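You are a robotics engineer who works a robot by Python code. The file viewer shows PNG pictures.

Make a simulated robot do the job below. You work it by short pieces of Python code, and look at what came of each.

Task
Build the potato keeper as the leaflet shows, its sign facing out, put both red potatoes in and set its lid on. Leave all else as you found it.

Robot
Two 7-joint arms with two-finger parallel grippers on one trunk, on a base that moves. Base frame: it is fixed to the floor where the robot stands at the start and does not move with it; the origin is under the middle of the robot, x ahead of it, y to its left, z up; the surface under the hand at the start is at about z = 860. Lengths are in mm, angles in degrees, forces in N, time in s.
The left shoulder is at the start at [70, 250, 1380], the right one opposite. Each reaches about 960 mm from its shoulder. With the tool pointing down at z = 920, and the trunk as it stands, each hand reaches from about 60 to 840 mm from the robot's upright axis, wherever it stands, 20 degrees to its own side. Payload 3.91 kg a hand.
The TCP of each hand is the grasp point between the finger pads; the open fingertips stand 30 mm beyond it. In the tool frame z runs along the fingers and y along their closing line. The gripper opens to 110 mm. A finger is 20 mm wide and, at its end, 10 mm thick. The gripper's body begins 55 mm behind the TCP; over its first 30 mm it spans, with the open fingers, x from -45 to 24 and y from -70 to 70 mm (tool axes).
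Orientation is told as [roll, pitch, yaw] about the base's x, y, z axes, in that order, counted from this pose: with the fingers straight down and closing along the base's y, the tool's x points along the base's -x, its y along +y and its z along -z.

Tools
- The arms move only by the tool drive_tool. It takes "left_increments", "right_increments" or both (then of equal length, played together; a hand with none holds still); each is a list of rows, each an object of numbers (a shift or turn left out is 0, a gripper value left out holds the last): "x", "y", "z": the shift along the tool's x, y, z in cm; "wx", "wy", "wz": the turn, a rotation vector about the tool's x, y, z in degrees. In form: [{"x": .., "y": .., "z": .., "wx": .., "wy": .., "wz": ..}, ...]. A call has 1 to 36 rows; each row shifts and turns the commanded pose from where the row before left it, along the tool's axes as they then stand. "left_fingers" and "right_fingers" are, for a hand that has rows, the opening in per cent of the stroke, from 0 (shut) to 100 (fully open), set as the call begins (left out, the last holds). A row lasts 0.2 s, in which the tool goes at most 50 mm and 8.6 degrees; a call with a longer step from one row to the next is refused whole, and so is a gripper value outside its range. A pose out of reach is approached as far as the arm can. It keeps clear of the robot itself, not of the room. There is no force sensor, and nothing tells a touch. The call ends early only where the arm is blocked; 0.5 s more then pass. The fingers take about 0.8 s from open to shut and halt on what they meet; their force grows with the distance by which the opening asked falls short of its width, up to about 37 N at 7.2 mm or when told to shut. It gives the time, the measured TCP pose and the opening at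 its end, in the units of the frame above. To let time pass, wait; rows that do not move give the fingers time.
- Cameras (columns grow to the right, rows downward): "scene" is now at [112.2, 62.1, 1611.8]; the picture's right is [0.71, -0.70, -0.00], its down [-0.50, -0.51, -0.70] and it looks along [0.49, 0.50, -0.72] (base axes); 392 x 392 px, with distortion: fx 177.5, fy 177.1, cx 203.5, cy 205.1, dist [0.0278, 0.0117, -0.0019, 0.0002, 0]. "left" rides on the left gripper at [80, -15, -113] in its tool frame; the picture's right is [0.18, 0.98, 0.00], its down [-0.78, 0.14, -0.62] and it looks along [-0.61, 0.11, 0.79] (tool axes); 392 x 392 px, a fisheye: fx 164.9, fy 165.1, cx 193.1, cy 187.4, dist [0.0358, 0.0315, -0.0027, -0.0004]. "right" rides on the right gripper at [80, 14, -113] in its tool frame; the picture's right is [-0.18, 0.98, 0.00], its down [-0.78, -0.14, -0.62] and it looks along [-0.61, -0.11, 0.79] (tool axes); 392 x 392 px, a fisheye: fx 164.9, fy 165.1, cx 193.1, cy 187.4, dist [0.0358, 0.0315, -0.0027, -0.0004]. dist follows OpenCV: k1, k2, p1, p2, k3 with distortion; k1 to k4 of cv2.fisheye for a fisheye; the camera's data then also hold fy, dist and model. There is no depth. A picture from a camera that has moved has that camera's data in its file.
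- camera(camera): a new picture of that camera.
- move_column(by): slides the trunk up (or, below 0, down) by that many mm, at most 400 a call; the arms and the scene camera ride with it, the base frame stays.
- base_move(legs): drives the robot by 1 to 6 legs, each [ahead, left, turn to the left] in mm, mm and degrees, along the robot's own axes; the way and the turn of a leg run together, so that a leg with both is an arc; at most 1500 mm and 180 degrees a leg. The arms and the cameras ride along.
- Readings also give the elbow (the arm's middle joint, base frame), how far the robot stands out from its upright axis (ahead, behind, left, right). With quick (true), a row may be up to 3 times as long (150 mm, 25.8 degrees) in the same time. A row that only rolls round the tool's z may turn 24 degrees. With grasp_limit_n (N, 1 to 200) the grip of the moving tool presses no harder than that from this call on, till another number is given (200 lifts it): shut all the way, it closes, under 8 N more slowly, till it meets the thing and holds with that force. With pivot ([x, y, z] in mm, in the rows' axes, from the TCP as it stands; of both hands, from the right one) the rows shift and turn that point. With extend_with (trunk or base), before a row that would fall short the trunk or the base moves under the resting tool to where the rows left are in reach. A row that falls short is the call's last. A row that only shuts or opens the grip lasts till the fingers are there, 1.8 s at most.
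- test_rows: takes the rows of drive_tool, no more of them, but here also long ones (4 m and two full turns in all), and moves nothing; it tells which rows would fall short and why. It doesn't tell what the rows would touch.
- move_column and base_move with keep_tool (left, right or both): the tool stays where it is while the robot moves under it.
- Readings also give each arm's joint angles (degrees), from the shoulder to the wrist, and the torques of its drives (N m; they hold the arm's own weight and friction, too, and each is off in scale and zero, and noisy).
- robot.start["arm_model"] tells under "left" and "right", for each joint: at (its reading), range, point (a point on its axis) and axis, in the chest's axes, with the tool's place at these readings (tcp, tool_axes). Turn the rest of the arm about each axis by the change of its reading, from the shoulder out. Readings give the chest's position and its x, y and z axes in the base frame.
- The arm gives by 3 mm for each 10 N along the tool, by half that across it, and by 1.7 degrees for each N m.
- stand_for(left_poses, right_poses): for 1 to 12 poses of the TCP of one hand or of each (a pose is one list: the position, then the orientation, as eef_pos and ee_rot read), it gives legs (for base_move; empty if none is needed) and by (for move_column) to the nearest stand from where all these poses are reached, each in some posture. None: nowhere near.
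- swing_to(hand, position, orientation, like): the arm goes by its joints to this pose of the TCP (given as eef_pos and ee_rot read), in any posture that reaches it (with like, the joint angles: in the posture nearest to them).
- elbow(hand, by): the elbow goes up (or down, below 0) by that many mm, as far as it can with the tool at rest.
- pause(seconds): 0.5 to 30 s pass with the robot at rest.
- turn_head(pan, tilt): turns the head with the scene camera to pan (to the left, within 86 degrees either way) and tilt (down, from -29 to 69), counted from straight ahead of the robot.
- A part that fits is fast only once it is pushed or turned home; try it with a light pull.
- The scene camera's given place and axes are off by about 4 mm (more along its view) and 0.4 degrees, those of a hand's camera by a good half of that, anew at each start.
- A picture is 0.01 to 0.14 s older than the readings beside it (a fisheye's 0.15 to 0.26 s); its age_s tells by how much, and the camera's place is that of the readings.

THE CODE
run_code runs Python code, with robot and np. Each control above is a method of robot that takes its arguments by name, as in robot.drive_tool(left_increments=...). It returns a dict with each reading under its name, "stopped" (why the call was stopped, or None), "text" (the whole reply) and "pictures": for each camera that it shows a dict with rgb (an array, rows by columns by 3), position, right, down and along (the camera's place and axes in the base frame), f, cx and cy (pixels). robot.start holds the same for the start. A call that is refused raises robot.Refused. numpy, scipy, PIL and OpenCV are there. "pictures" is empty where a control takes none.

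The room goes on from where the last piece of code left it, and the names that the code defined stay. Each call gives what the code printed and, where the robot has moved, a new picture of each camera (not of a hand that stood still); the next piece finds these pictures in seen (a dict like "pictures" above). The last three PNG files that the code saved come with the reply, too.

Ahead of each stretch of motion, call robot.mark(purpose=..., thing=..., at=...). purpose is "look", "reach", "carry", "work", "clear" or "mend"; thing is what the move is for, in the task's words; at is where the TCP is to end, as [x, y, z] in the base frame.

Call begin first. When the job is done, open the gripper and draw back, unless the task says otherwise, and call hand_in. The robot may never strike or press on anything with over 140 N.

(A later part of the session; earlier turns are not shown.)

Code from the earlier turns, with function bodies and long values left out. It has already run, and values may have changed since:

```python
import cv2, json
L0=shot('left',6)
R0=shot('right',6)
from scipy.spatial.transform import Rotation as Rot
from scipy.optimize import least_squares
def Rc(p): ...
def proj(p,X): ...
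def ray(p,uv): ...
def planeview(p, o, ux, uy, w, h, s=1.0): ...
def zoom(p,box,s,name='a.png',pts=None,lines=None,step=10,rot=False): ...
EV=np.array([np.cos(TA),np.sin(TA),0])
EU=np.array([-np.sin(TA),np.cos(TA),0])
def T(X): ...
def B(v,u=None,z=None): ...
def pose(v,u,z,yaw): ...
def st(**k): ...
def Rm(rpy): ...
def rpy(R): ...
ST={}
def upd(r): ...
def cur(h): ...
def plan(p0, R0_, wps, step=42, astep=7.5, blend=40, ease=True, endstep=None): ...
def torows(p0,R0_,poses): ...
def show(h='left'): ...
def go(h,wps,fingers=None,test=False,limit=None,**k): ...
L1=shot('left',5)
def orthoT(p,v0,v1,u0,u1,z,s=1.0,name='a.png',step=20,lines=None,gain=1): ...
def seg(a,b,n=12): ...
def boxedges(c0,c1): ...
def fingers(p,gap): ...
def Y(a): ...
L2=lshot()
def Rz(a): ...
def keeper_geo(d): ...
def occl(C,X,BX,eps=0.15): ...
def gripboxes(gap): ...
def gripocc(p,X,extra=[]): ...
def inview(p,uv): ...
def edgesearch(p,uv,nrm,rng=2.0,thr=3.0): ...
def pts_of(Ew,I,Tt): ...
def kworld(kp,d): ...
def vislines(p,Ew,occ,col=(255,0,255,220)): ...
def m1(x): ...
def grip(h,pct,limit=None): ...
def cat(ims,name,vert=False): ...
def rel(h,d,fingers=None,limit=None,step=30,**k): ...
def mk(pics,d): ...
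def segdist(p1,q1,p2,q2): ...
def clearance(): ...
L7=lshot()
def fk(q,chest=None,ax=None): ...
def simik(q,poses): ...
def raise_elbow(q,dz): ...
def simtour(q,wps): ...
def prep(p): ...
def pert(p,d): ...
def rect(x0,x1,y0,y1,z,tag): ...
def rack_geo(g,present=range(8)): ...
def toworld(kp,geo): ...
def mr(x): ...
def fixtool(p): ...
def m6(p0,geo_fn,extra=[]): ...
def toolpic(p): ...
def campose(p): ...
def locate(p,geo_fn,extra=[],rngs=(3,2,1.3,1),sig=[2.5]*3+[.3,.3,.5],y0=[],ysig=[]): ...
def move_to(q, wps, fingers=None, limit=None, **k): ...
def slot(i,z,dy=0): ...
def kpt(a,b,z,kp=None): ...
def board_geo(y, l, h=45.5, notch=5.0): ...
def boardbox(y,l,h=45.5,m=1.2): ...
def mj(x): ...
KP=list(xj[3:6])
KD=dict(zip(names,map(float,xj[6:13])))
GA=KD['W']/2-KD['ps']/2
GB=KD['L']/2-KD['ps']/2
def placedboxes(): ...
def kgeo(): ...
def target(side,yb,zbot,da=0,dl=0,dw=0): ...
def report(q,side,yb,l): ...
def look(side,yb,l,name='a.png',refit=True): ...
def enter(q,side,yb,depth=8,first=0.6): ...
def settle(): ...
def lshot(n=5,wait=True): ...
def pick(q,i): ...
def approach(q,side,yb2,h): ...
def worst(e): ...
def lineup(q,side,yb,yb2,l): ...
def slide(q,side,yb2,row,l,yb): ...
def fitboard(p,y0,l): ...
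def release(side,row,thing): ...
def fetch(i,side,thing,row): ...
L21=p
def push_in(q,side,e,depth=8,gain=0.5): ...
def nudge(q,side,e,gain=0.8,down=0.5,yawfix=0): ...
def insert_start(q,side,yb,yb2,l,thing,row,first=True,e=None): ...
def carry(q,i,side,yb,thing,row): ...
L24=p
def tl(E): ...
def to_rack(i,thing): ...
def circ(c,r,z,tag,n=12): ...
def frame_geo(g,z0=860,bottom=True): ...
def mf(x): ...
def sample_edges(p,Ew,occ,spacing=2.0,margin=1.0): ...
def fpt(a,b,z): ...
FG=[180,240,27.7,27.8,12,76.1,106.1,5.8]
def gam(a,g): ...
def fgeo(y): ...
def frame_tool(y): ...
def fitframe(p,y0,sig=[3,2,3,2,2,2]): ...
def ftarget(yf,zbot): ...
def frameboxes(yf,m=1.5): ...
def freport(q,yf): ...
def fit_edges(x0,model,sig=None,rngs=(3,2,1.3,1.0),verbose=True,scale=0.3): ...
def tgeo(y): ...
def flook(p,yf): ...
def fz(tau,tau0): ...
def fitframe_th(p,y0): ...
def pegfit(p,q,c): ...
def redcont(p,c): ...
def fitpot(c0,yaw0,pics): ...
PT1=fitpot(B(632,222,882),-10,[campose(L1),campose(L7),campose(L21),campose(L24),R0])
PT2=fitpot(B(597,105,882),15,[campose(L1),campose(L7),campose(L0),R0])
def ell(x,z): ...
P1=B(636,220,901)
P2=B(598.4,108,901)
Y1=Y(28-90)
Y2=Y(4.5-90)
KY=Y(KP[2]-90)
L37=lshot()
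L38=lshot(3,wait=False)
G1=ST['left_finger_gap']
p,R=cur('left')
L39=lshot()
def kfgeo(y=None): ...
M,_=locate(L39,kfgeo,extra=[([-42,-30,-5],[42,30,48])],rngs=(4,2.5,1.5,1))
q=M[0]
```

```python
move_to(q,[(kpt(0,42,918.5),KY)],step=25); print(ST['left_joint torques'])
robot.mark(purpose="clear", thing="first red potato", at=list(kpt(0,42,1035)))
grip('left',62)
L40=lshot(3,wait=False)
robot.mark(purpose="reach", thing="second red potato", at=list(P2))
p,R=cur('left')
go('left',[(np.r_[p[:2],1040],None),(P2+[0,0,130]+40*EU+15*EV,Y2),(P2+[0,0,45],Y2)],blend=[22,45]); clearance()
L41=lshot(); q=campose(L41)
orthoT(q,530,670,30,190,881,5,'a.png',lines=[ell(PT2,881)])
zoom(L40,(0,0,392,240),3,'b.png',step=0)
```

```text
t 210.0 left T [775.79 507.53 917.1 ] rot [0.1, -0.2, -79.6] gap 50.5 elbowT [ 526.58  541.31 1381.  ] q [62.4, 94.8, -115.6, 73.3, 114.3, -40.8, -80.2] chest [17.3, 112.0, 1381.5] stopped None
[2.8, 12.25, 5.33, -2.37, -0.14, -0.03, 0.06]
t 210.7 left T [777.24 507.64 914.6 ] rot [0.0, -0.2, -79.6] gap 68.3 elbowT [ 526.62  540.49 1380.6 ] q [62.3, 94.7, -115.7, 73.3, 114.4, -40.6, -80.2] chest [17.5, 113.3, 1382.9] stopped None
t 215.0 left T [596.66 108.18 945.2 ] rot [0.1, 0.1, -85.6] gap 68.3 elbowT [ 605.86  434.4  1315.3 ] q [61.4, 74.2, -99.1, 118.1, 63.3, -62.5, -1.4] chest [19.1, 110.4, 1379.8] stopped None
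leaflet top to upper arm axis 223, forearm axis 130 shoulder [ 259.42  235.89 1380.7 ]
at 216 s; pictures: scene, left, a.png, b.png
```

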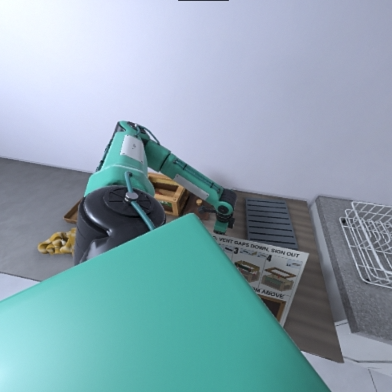

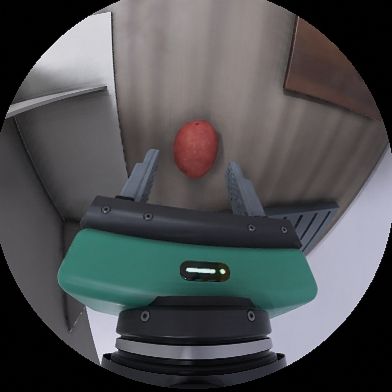

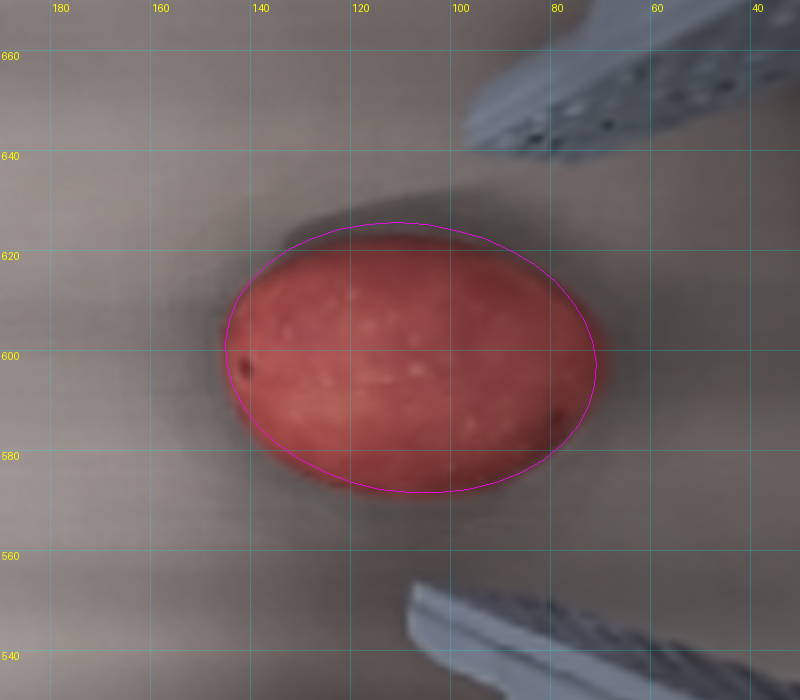

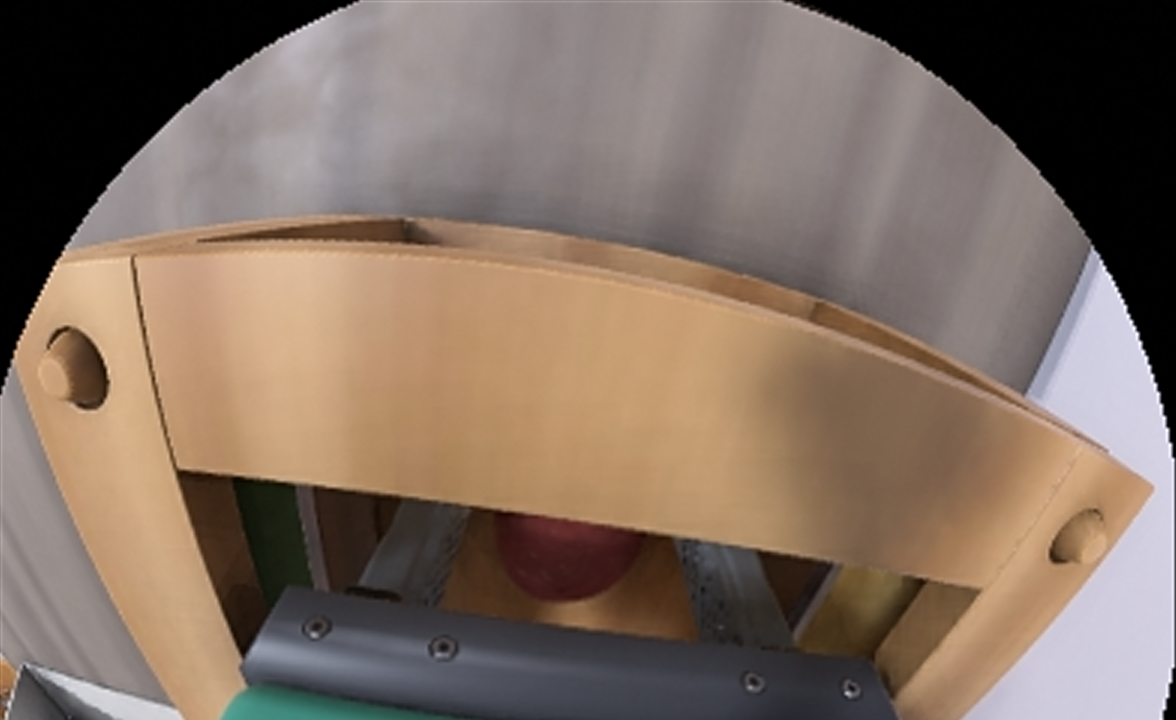

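```python
move_to(q,[(B(597.6,110,901.5),Y2)],step=20); clearance()
grip('left',0,limit=18)
assert 40<ST['left_finger_gap']<60
robot.mark(purpose="carry", thing="second red potato", at=list(kpt(0,-38,919)))
p,R=cur('left')
go('left',[(np.r_[p[:2],1045]+15*EV,None),(kpt(0,-38,1052),KY),(kpt(0,-38,1010),KY)],blend=[45,25]); clearance()
L42=lshot()
M,_=locate(L42,kfgeo,extra=[([-45,-30,-5],[42,30,48])],rngs=(4,2.5,1.5,1)); q=M[0]
zoom(L42,(0,0,392,240),3.4,'a.png',lines=vislines(*M)+[(proj(q,ell([*T(kpt(0,42,0))[:2],0,KP[2],25.5,38],897)),(0,255,0,255))],step=0)
```

```text
t 216.7 left T [600.   107.52 901.1 ] rot [0.1, 0.1, -85.6] gap 68.3 elbowT [ 609.69  418.34 1296.3 ] q [57.6, 70.9, -100.1, 112.9, 60.6, -58.2, -1.1] chest [19.0, 110.5, 1379.8] stopped None
leaflet top to upper arm axis 209, forearm axis 135 shoulder [ 259.34  236.   1380.7 ]
t 218.1 left T [598.8  107.65 900.8 ] rot [0.1, -0.2, -85.4] gap 51.6 elbowT [ 608.69  418.95 1297.3 ] q [57.5, 71.1, -100.0, 113.0, 60.7, -57.9, -1.3] chest [19.1, 110.6, 1379.8] stopped None
t 222.1 left T [ 775.08  426.9  1011.3 ] rot [0.3, 0.2, -79.7] gap 51.6 elbowT [ 495.12  564.02 1408.1 ] q [64.9, 102.3, -98.8, 90.6, 95.3, -56.5, -60.5] chest [18.2, 113.2, 1379.5] stopped None
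leaflet top to upper arm axis 296, forearm axis 317 shoulder [ 259.08  238.81 1380.22]
n [100] mad [0.1]
pert [1.89 0.05 1.64 0.11 0.4  0.21] sd [0.43 0.29 0.11 0.1  0.13 0.05] tool [ 775.56  427.18 1012.01] [ -0.06   0.43 -79.56]
at 223 s; pictures: scene, left, a.png
```

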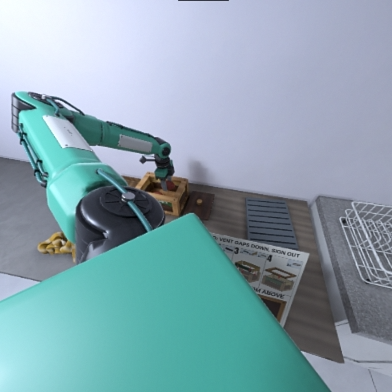

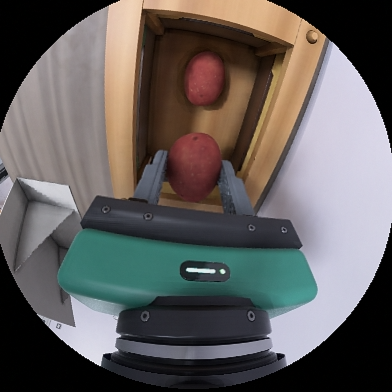

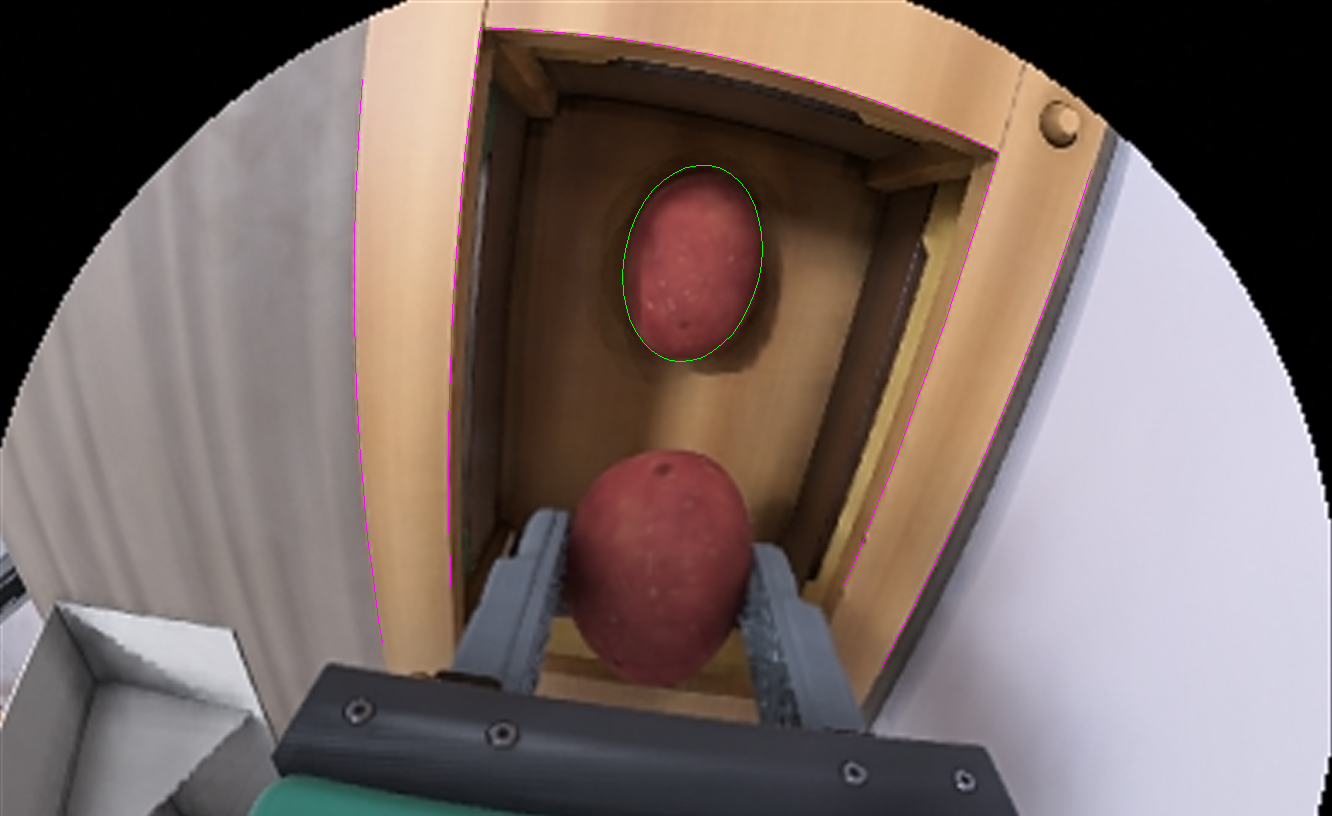

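```python
move_to(q,[(kpt(0,-39.5,918.5),KY)],step=25); print(ST['left_joint torques'])
robot.mark(purpose="clear", thing="second red potato", at=list(kpt(0,-39.5,1035)))
grip('left',62)
def lid_geo(g,z0=None):
    a,b,zt,kr,kz=g[:5]   # half sizes (x along the long side), top height, knob radius, knob top
    E=rect(-a,a,-b,b,zt,'lid')+circ((0,0),kr,kz,'knob',12)
    return E,[([-a,-b,zt-5],[a,b,zt]),([-kr*.7,-kr*.7,zt],[kr*.7,kr*.7,kz-.5]),([-kr*.95,-kr*.3,zt],[kr*.95,kr*.3,kz-.5]),([-kr*.3,-kr*.95,zt],[kr*.3,kr*.95,kz-.5])]
LP_=[campose(a) for a in(L1,L7,L21,L24,L37,L41,L2)]
def ml(x):
    Ew,oc=toworld(x[:3],lid_geo(x[3:8])); out=[]; ko=kworld(KP,KD)[1]
    for j,a in enumerate(LP_):
        qq=pert(a,x[8+6*j:14+6*j]); out.append((qq,Ew,lambda X,qq=qq:oc(qq['position'],X)|gripocc(qq,X)|ko(qq['position'],X)))
    return out
xl,sd,_=fit_edges(np.r_[788,263,11.5,96.5,67,870,14.5,899,np.zeros(42)],ml,sig=[9,9,3,4,4,4,3,5]+([1]*3+[.15]*3)*7,rngs=(3,2,1.3,1))
print(xl[:8],sd[:8]); print(xl[8:].reshape(-1,6))
Ml=ml(xl); zoom(L37,(210,85,360,225),7,'a.png',lines=vislines(*Ml[4]),step=0)
zoom(gam(L41['rgb'],1.8),(270,50,380,130),10,'b.png',step=10)
zoom(gam(L37['rgb'],1.4),(280,155,325,200),18,'c.png',step=5)
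```

```text
t 224.3 left T [776.21 425.96 917.6 ] rot [0.2, -0.2, -79.7] gap 51.6 elbowT [ 534.6   533.49 1375.4 ] q [58.9, 93.2, -106.5, 82.1, 101.0, -43.0, -63.0] chest [18.2, 113.0, 1379.5] stopped None
[6.15, 14.29, 6.33, -0.92, -0.06, -0.04, 0.01]
t 225.7 left T [774.51 426.61 917.6 ] rot [0.1, -0.1, -79.4] gap 68.6 elbowT [ 535.38  533.84 1376.4 ] q [58.9, 93.3, -106.4, 82.1, 101.2, -43.1, -62.9] chest [18.1, 113.0, 1379.5] stopped None
n [103, 59, 112, 115, 100, 35, 56] mad [0.17, 0.1, 0.18, 0.2, 0.09, 0.13, 0.16]
[788.36 261.23  11.89  96.38  68.05 871.74  14.77 898.  ] [0.67 0.47 0.07 0.36 0.25 1.05 0.09 0.95]
[[ 0.02  0.18 -0.32 -0.02  0.05  0.09]
 [-0.09  0.11  0.42  0.03 -0.03 -0.08]
 [ 0.08  0.17 -0.75  0.02 -0.01 -0.05]
 [-0.18 -0.77 -1.07 -0.1   0.04 -0.13]
 [-0.65  0.46  1.32 -0.05  0.06 -0.03]
 [ 0.65 -0.86  0.25 -0.06 -0.06  0.13]
 [ 0.17  0.73  0.07  0.04  0.01  0.04]]
at 226 s; pictures: scene, left, a.png, b.png, c.png
```

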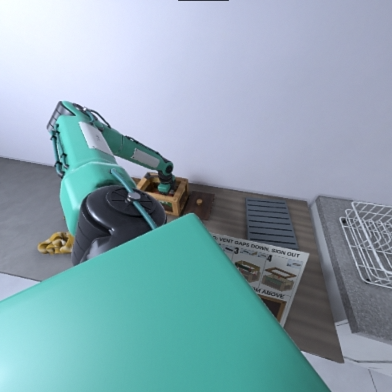

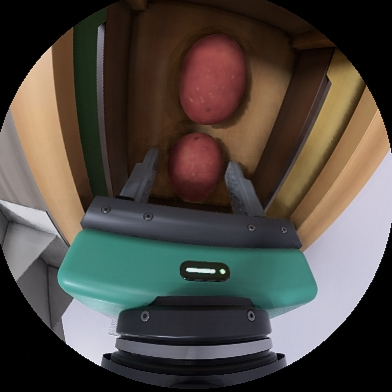

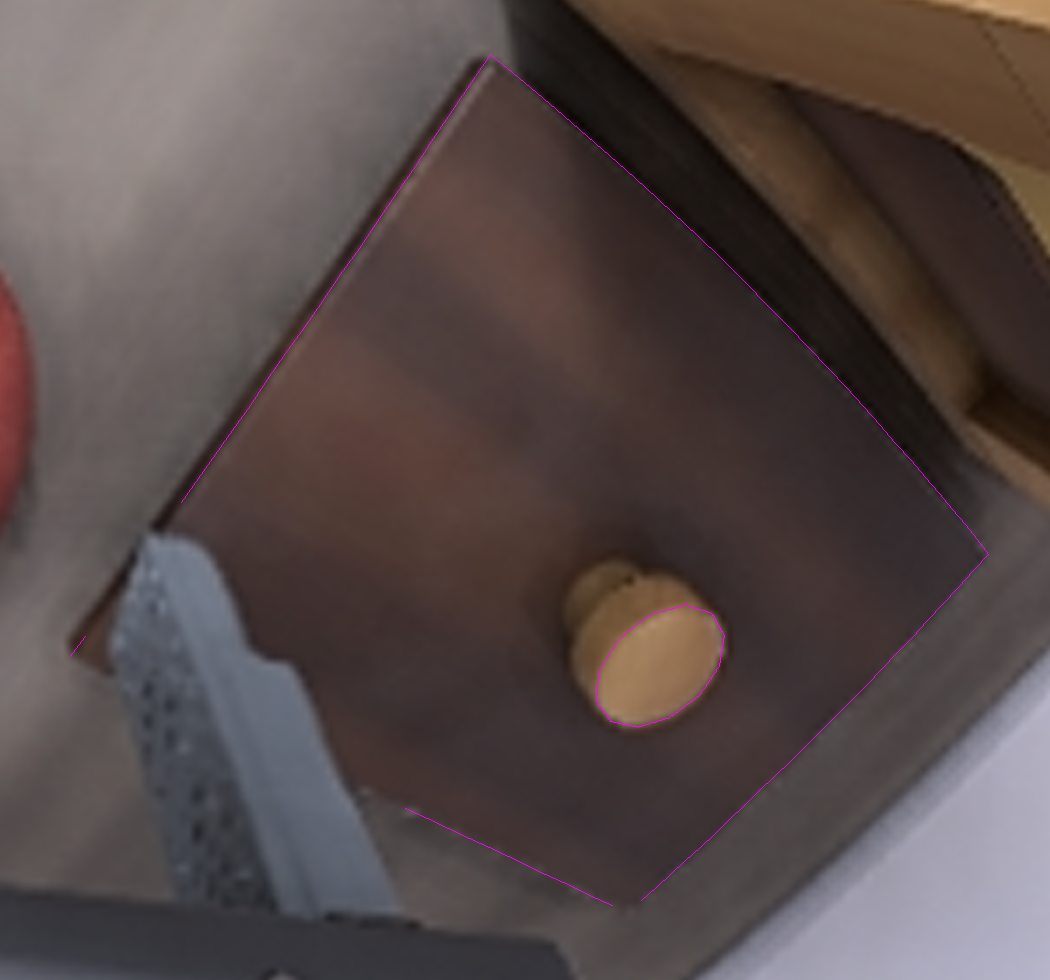

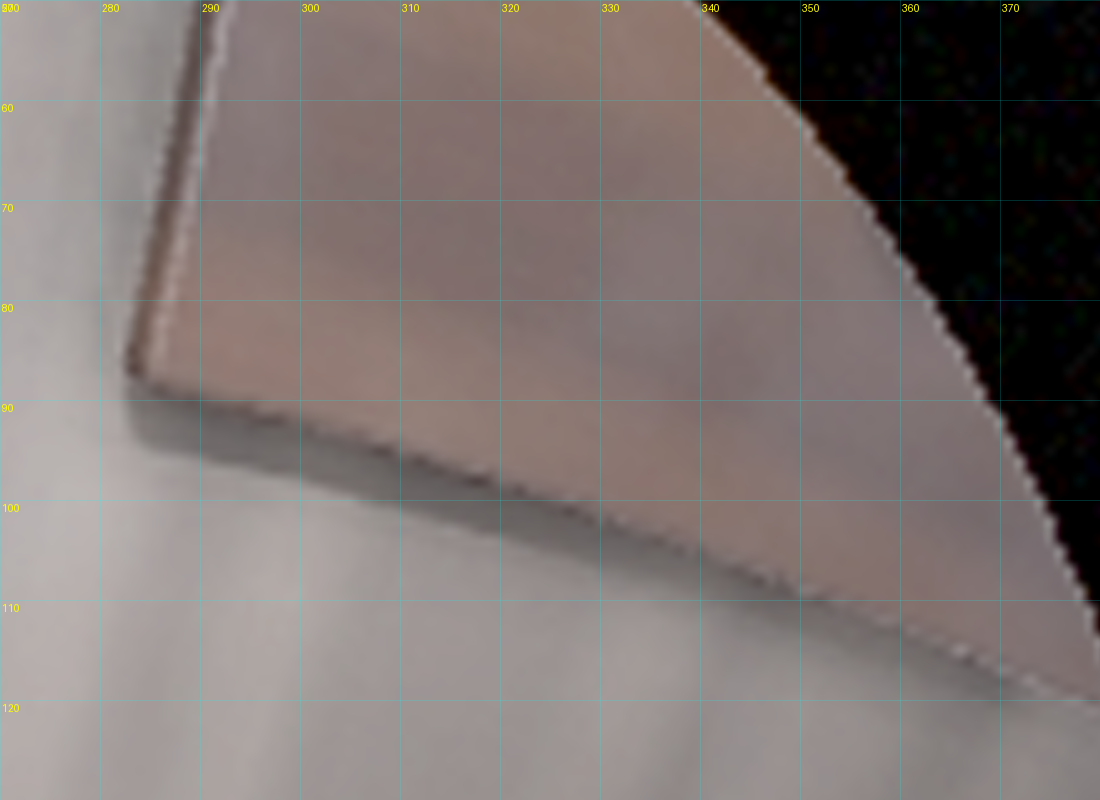

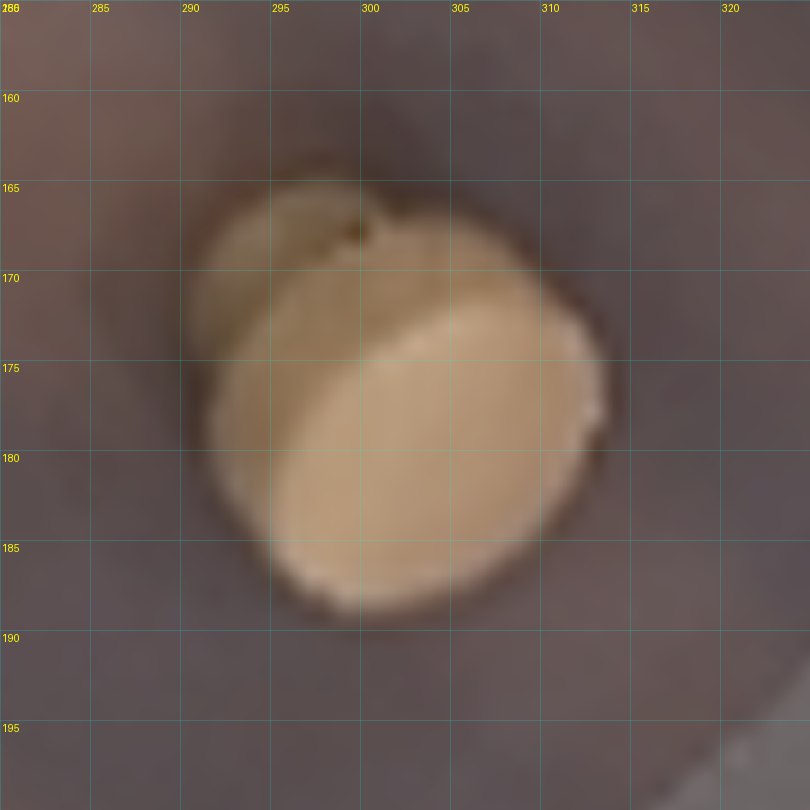

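```python
LKP=list(xl[:3]); LG=list(xl[3:8]); LY=Y(LKP[2])
def lpt(z): return B(LKP[0],LKP[1],z)
robot.mark(purpose="reach", thing="lid", at=list(lpt(908)))
p,R=cur('left')
go('left',[(np.r_[p[:2],1038],None),(lpt(1038),LY),(lpt(942),LY)],blend=[20,25]); clearance()
L43=lshot()
def lgeo(y=None):
    Ew,oc=toworld(LKP,lid_geo(LG)); ko=kfgeo()[1]; return Ew,lambda C,X:oc(C,X)|ko(C,X)
M,_=locate(L43,lgeo,rngs=(4,2.5,1.5,1)); q=M[0]; print(q['Rt'].T@(lpt(908)-q['tcp']))
zoom(L43,(0,0,392,240),3.4,'a.png',lines=vislines(*M),step=0)
```

```text
t 229.9 left T [789.5  263.82 943.1 ] rot [0.1, 0.0, 11.8] gap 68.6 elbowT [ 580.24  483.27 1352.8 ] q [62.8, 83.4, -98.2, 88.4, 87.2, -54.5, 50.8] chest [19.7, 112.1, 1381.3] stopped None
leaflet top to upper arm axis 253, forearm axis 262 shoulder [ 260.32  237.45 1382.08]
n [90] mad [0.17]
pert [-1.36 -0.   -0.53  0.04 -0.3  -0.14] sd [0.74 0.55 0.26 0.16 0.22 0.09] tool [788.93 263.41 943.4 ] [-0.03 -0.44 11.55]
[ 0.86 -2.16 35.4 ]
at 230 s; pictures: scene, left, a.png
```

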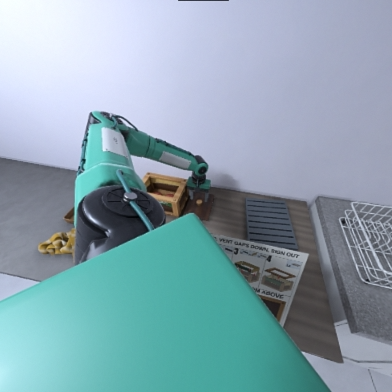

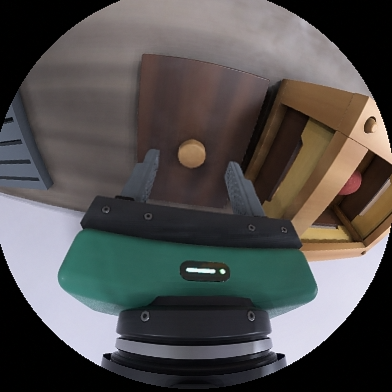

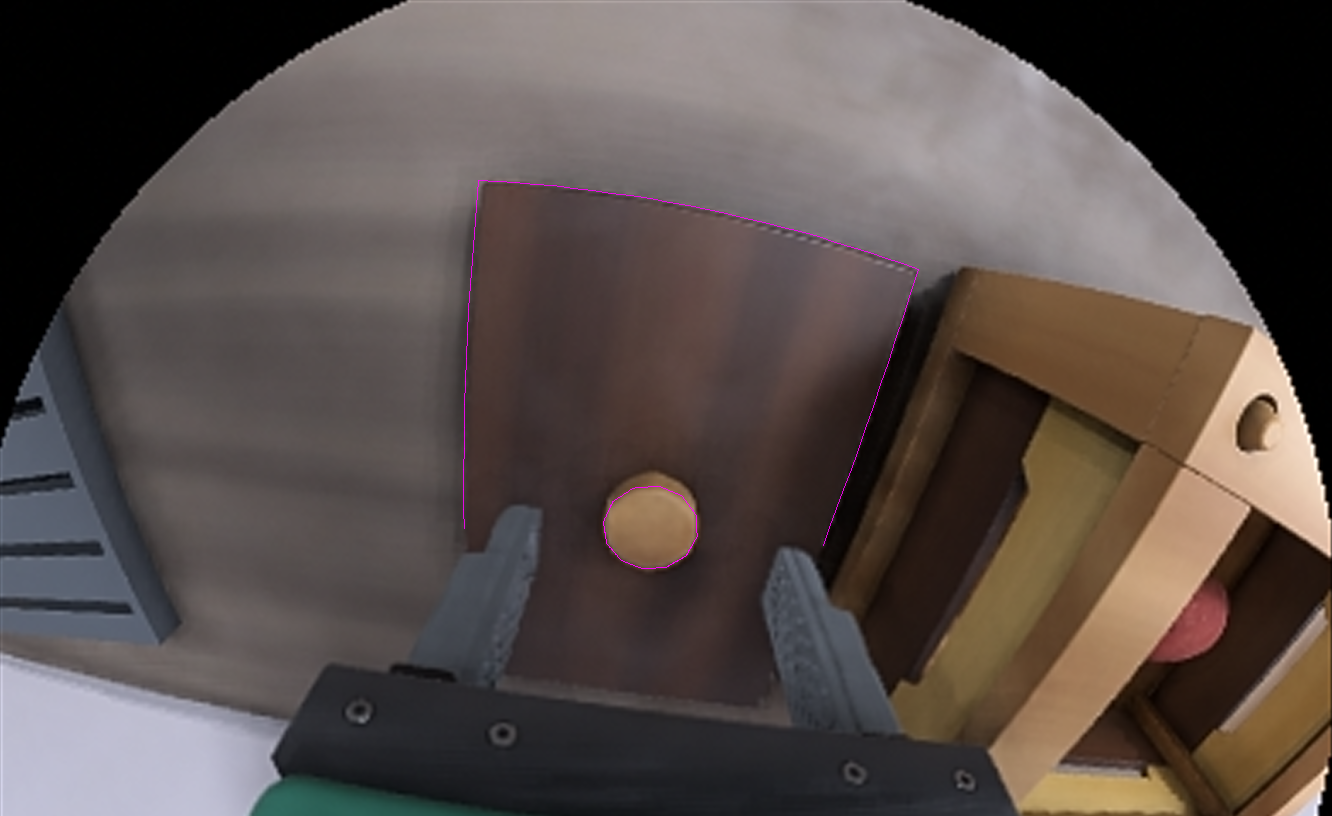

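```python
move_to(q,[(lpt(908),Y(rpy(q['Rt'])[2]))],fingers=42,step=16)
grip('left',0,limit=200)
L44=lshot(wait=False); M,_=locate(L44,lgeo,rngs=(3,2,1.3,1)); q=M[0]
assert 26<ST['left_finger_gap']<32
# lid in the tool frame: origin at the centre of its top face
def lid_tool(y): return Rot.from_rotvec(np.radians(y[3:6])).as_matrix()@Y(0).T,np.array(y[:3])
yl=np.r_[q['Rt'].T@(lpt(LG[2])-q['tcp']),np.degrees(Rot.from_matrix(q['Rt'].T@Rz(LKP[2])@Y(0)).as_rotvec())]; print('lid in hand',yl)
FT=KD['zt']+12.2
def ltarget(y,ztop):
    R,o=lid_tool(y); Rt=Rz(KP[2]-90)@R.T; return kpt(0,0,ztop)-Rt@o,Rt
t1,R1_=ltarget(yl,FT+12+16); print(T(t1),rpy(R1_))
robot.mark(purpose="carry", thing="lid", at=list(ltarget(yl,FT+6)[0]))
zt_=t1[2]+14
move_to(q,[(q['tcp']-4*EU+[0,0,60],q['Rt']),(np.r_[q['tcp'][:2],zt_]-4*EU,q['Rt']),(np.r_[t1[:2],zt_],R1_),(t1,R1_)],blend=[20,18,7],step=34,astep=6.5); clearance()
L45=lshot()
zoom(L45,(0,0,392,240),3.4,'a.png',step=0)
zoom(L44,(0,0,392,240),3.4,'b.png',step=0,lines=vislines(*M))
```

```text
t 231.5 left T [785.13 260.3  906.7 ] rot [-0.1, 0.4, 11.7] gap 48.6 elbowT [ 588.54  468.15 1332.1 ] q [59.4, 80.0, -99.0, 84.7, 88.3, -50.8, 50.2] chest [19.7, 112.2, 1381.3] stopped None
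t 232.3 left T [786.66 259.79 908.2 ] rot [-0.1, 0.5, 11.7] gap 28.8 elbowT [ 588.54  468.15 1332.1 ] q [59.5, 80.0, -98.9, 84.7, 88.3, -50.9, 50.1] chest [19.7, 112.1, 1381.3] stopped None
n [85] mad [0.18]
pert [-0.38  1.14  0.37 -0.23 -0.17 -0.21] sd [0.49 0.43 0.18 0.14 0.18 0.07] tool [786.77 261.56 907.55] [-0.21  0.55 11.53]
lid in hand [-1.93 -0.2  35.8  -0.21 -0.55 -0.36]
[ 775.33  467.22 1042.32] [ -0.21   0.55 -79.81]
t 237.1 left T [ 774.95  464.05 1042.2 ] rot [-0.2, 0.5, -78.9] gap 28.8 elbowT [ 469.99  579.13 1413.8 ] q [68.2, 106.4, -98.5, 89.1, 97.0, -61.0, -65.6] chest [18.1, 113.1, 1379.9] stopped None
leaflet top to upper arm axis 303, forearm axis 340 shoulder [ 258.94  238.74 1380.6 ]
at 238 s; pictures: scene, left, a.png, b.png
```

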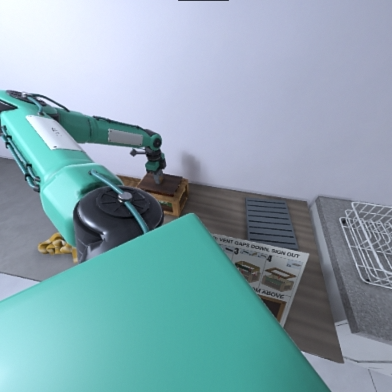

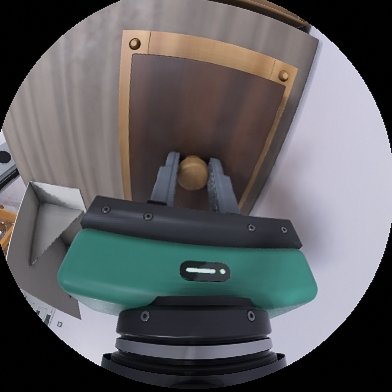

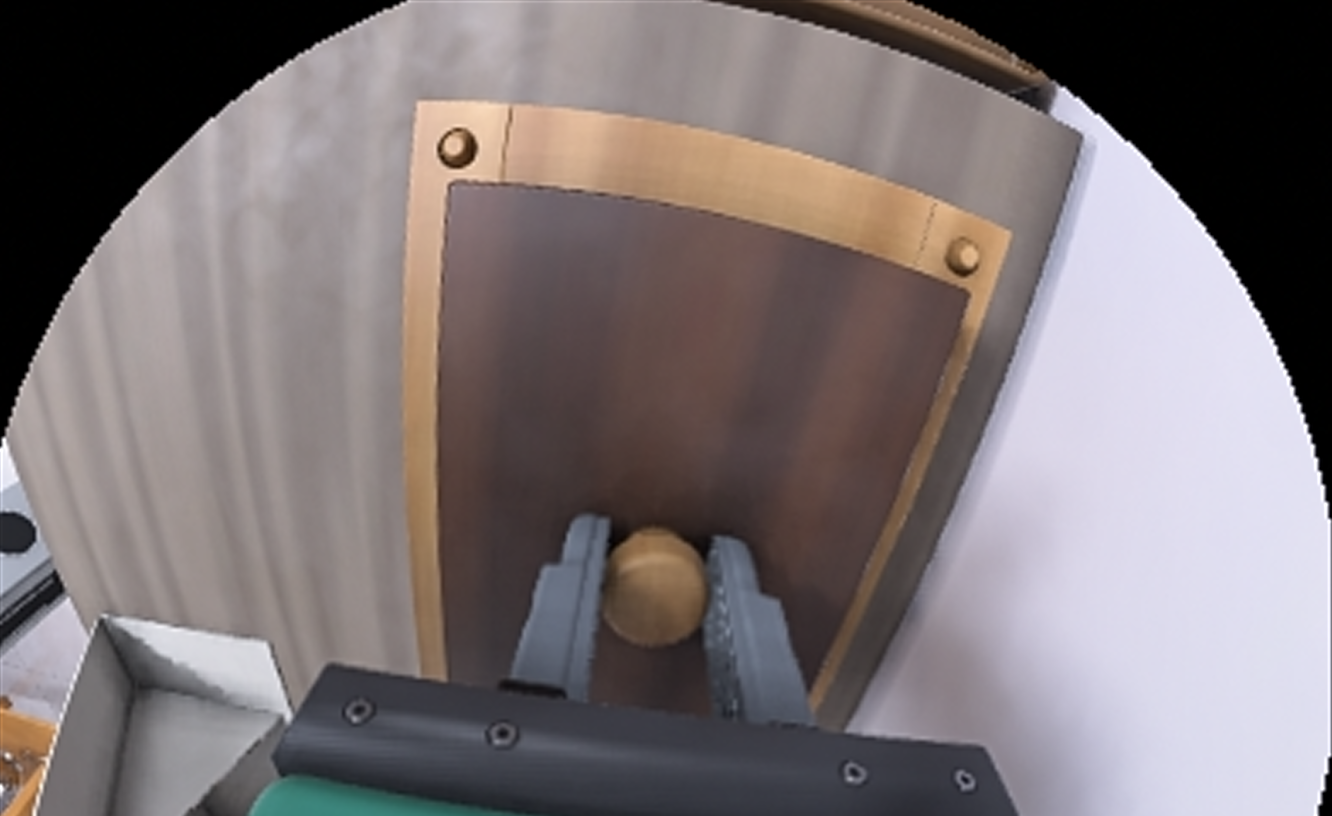

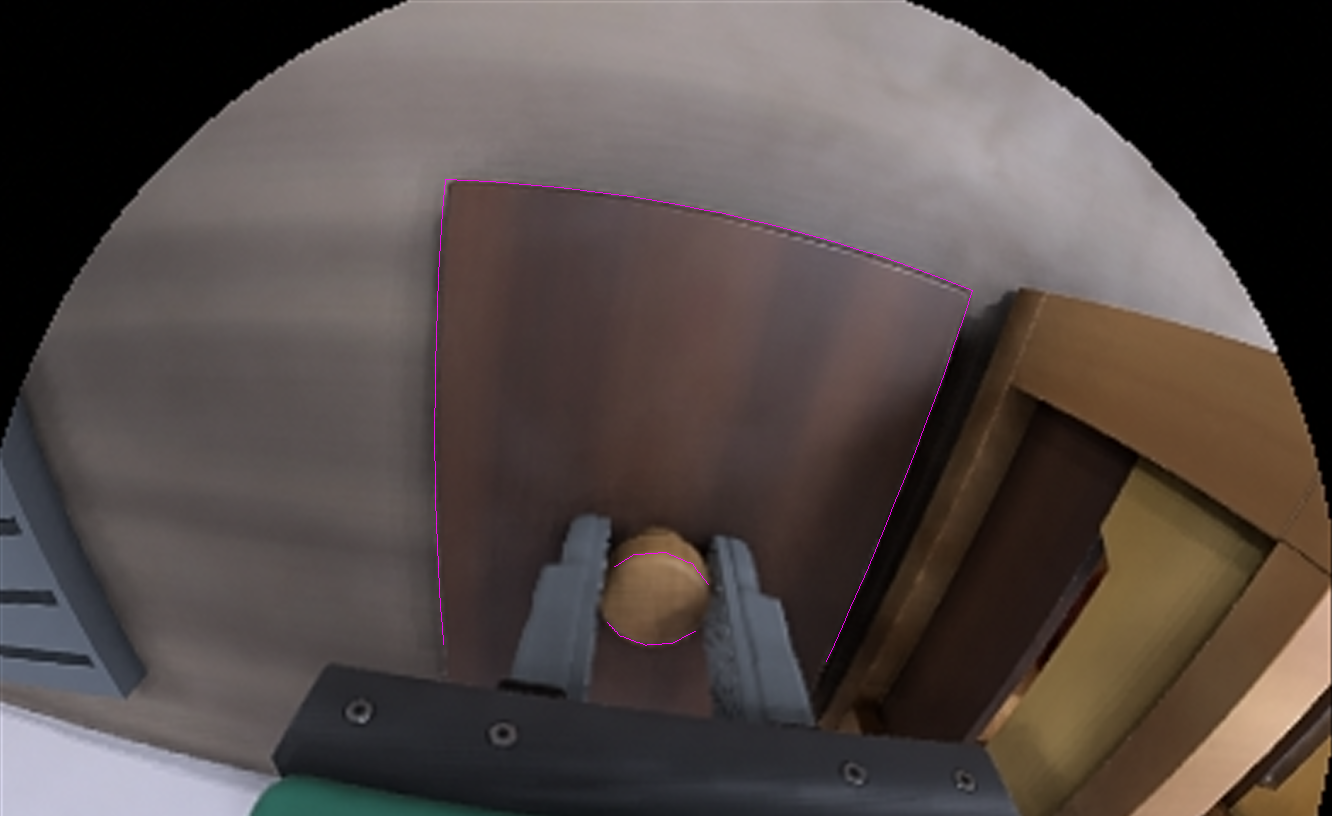

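```python
def fitlid(p,y0,sig=[1.5,.7,1,.5,1,1,1]):
    q=toolpic(p)
    def m(y):
        g=[y[6],LG[1],0,LG[3],LG[4]-LG[2]]; E,BX=lid_geo(g); R,o=lid_tool(y)
        return [(q,[(R@a+o,R@b+o,t) for a,b,t in E],lambda X:occl(q['position'],X,gripboxes(p['gap']))|occl((q['position']-o)@R,(X-o)@R,BX))]
    y,sd,_=fit_edges(np.r_[y0[:6],96.2],m,sig=sig,rngs=(2.5,1.6,1.2,1)); print('lid in hand',y,'sd',sd); return y,m(y)[0]
def kfgeo2(y=None):
    E,BX=frame_geo(FG[:4]+[12.]+FG[5:],z0=KD['zt']+.2,bottom=False); E=[e for e in E if e[2]=='out']
    return toworld(KP,(E+[e for s in(-1,1) for e in circ((s*GA,GB),2.9,982,'peg',5)],BX))
def llook(p,yl):
    y,ML=fitlid(p,yl)
    M,_=locate(p,kfgeo2,extra=[([y[0]-99,y[1]-71,y[2]-2],[y[0]+99,y[1]+71,y[2]+8])],rngs=(4,2.5,1.5,1),sig=[2]*3+[.2,.2,.3]); q=M[0]
    R,o=lid_tool(y); c=Rz(KP[2]).T@(q['tcp']+q['Rt']@o-kpt(0,0,FT)); w=np.degrees(Rot.from_matrix(Rz(KP[2]).T@q['Rt']@R@Rz(90)).as_rotvec())
    print('lid top centre - frame top centre',c,'turn',w)
    zoom(p,(60,10,340,225),4.6,'a.png',lines=vislines(*M)+vislines(*ML,col=(0,255,0,255)),step=0)
    return q,y,c,w
q,yl2,c,w=llook(L45,yl)
```

```text
n [87] mad [0.13]
lid in hand [-2.41 -0.17 36.42  0.08 -0.61 -0.13 96.86] sd [0.14 0.09 0.18 0.17 0.18 0.06 0.17]
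n [76] mad [0.12]
pert [1.18 1.2  1.13 0.13 0.04 0.03] sd [0.65 0.41 0.17 0.12 0.17 0.05] tool [ 775.6   465.45 1042.75] [ -0.32   0.57 -79.55]
lid top centre - frame top centre [ 0.27 -2.23 27.8 ] turn [-0.04  0.4   0.04]
at 238 s; pictures: a.png
```

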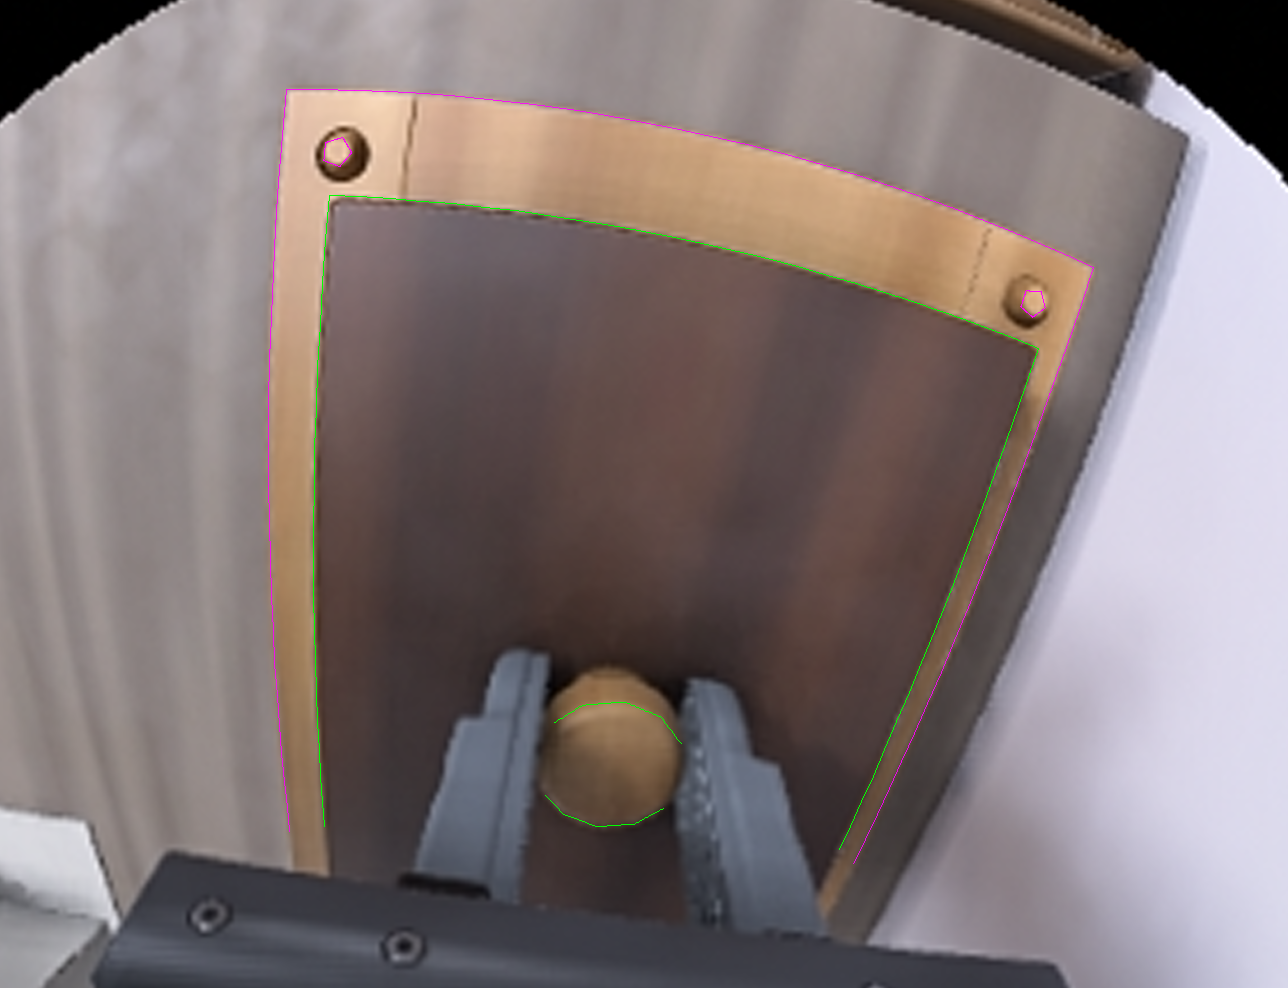

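```python
d=Rz(KP[2])@np.array([-0.2,1.7,0])
upd(robot.drive_tool(left_increments=torows(q['tcp'],q['Rt'],[(q['tcp']+d+[0,0,-z],q['Rt']) for z in(5,10.5,13.5)]))); show()
L46=lshot(); q,yl2,c,w=llook(L46,yl2); TAU0=ST['left_joint torques']; print(TAU0)
```

```text
t 238.5 left T [ 773.54  466.67 1029.2 ] rot [-0.3, 0.6, -79.6] gap 28.8 elbowT [ 474.78  576.55 1410.2 ] q [67.6, 105.4, -100.1, 88.2, 97.6, -58.9, -66.6] chest [18.1, 113.1, 1379.9] stopped None
n [87] mad [0.15]
lid in hand [-2.36 -0.16 36.34  0.12 -0.7  -0.14 96.85] sd [0.14 0.1  0.19 0.18 0.19 0.06 0.17]
n [77] mad [0.08]
pert [1.21 0.22 0.97 0.06 0.02 0.05] sd [0.61 0.33 0.15 0.1  0.17 0.05] tool [ 774.6   467.51 1029.37] [ -0.31   0.51 -79.52]
lid top centre - frame top centre [-0.75 -0.17 14.51] turn [-0.19  0.43  0.08]
[2.52, 11.56, 9.67, -1.1, -0.11, -0.01, 0.03]
at 239 s; pictures: scene, left, a.png
```

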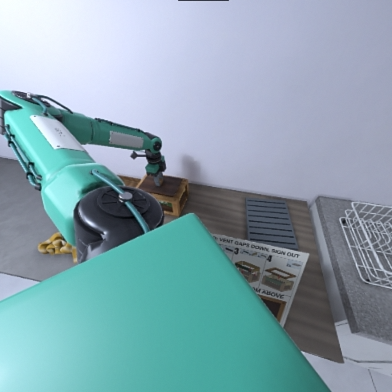

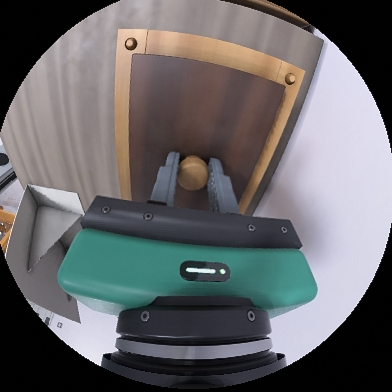

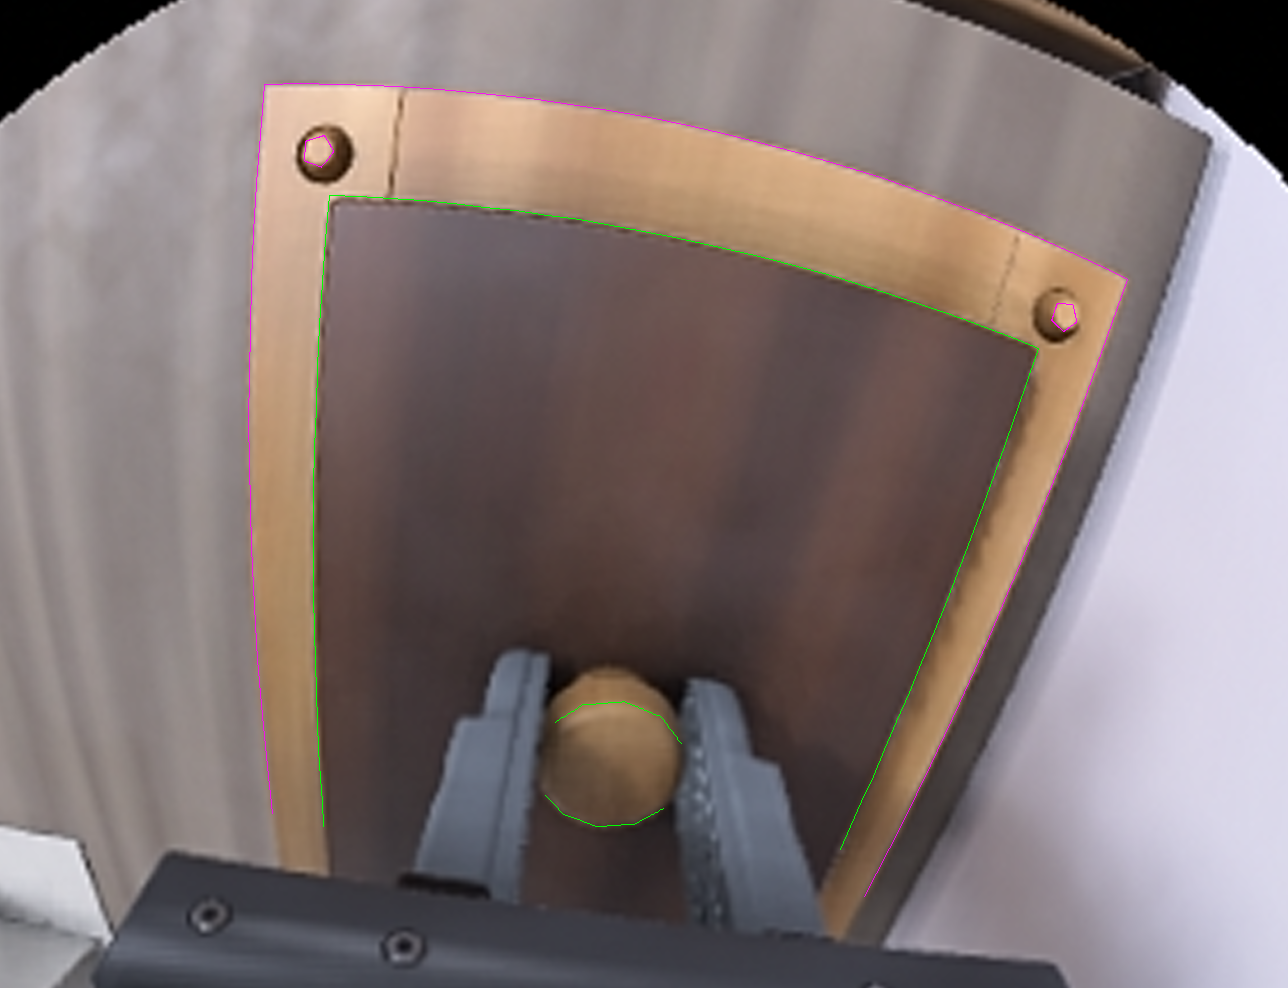

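```python
robot.mark(purpose="work", thing="lid", at=list(ltarget(yl2,FT+6)[0]))
d=Rz(KP[2])@np.array([0.7,0.1,0])
upd(robot.drive_tool(left_increments=torows(q['tcp'],q['Rt'],[(q['tcp']+d+[0,0,-z],q['Rt']) for z in(1.5,4.5,8,11.5,14.5)]))); show()
L47=lshot(); q,yl3,c,w=llook(L47,yl2); print(fz(ST['left_joint torques'],TAU0)[2],ST['left_joint torques'])
```

```text
t 240.1 left T [ 775.64  465.95 1019.1 ] rot [0.0, 0.4, -79.6] gap 28.8 elbowT [ 479.58  571.   1411.2 ] q [67.1, 104.5, -101.2, 87.1, 98.2, -57.3, -67.0] chest [17.3, 112.1, 1380.1] stopped None
n [87] mad [0.11]
lid in hand [-2.28 -0.18 36.35  0.09 -0.4  -0.07 96.86] sd [0.13 0.09 0.17 0.17 0.18 0.06 0.15]
n [80] mad [0.11]
pert [0.58 0.49 1.03 0.02 0.08 0.08] sd [0.59 0.31 0.14 0.1  0.17 0.05] tool [ 776.01  467.55 1020.28] [ -0.14   0.51 -79.53]
lid top centre - frame top centre [ 0.75 -0.04  5.41] turn [ 0.1   0.23 -0.02]
-13.927923303605231 [0.67, 8.15, 5.09, 1.0, 0.07, -0.22, 0.11]
at 241 s; pictures: scene, left, a.png
```

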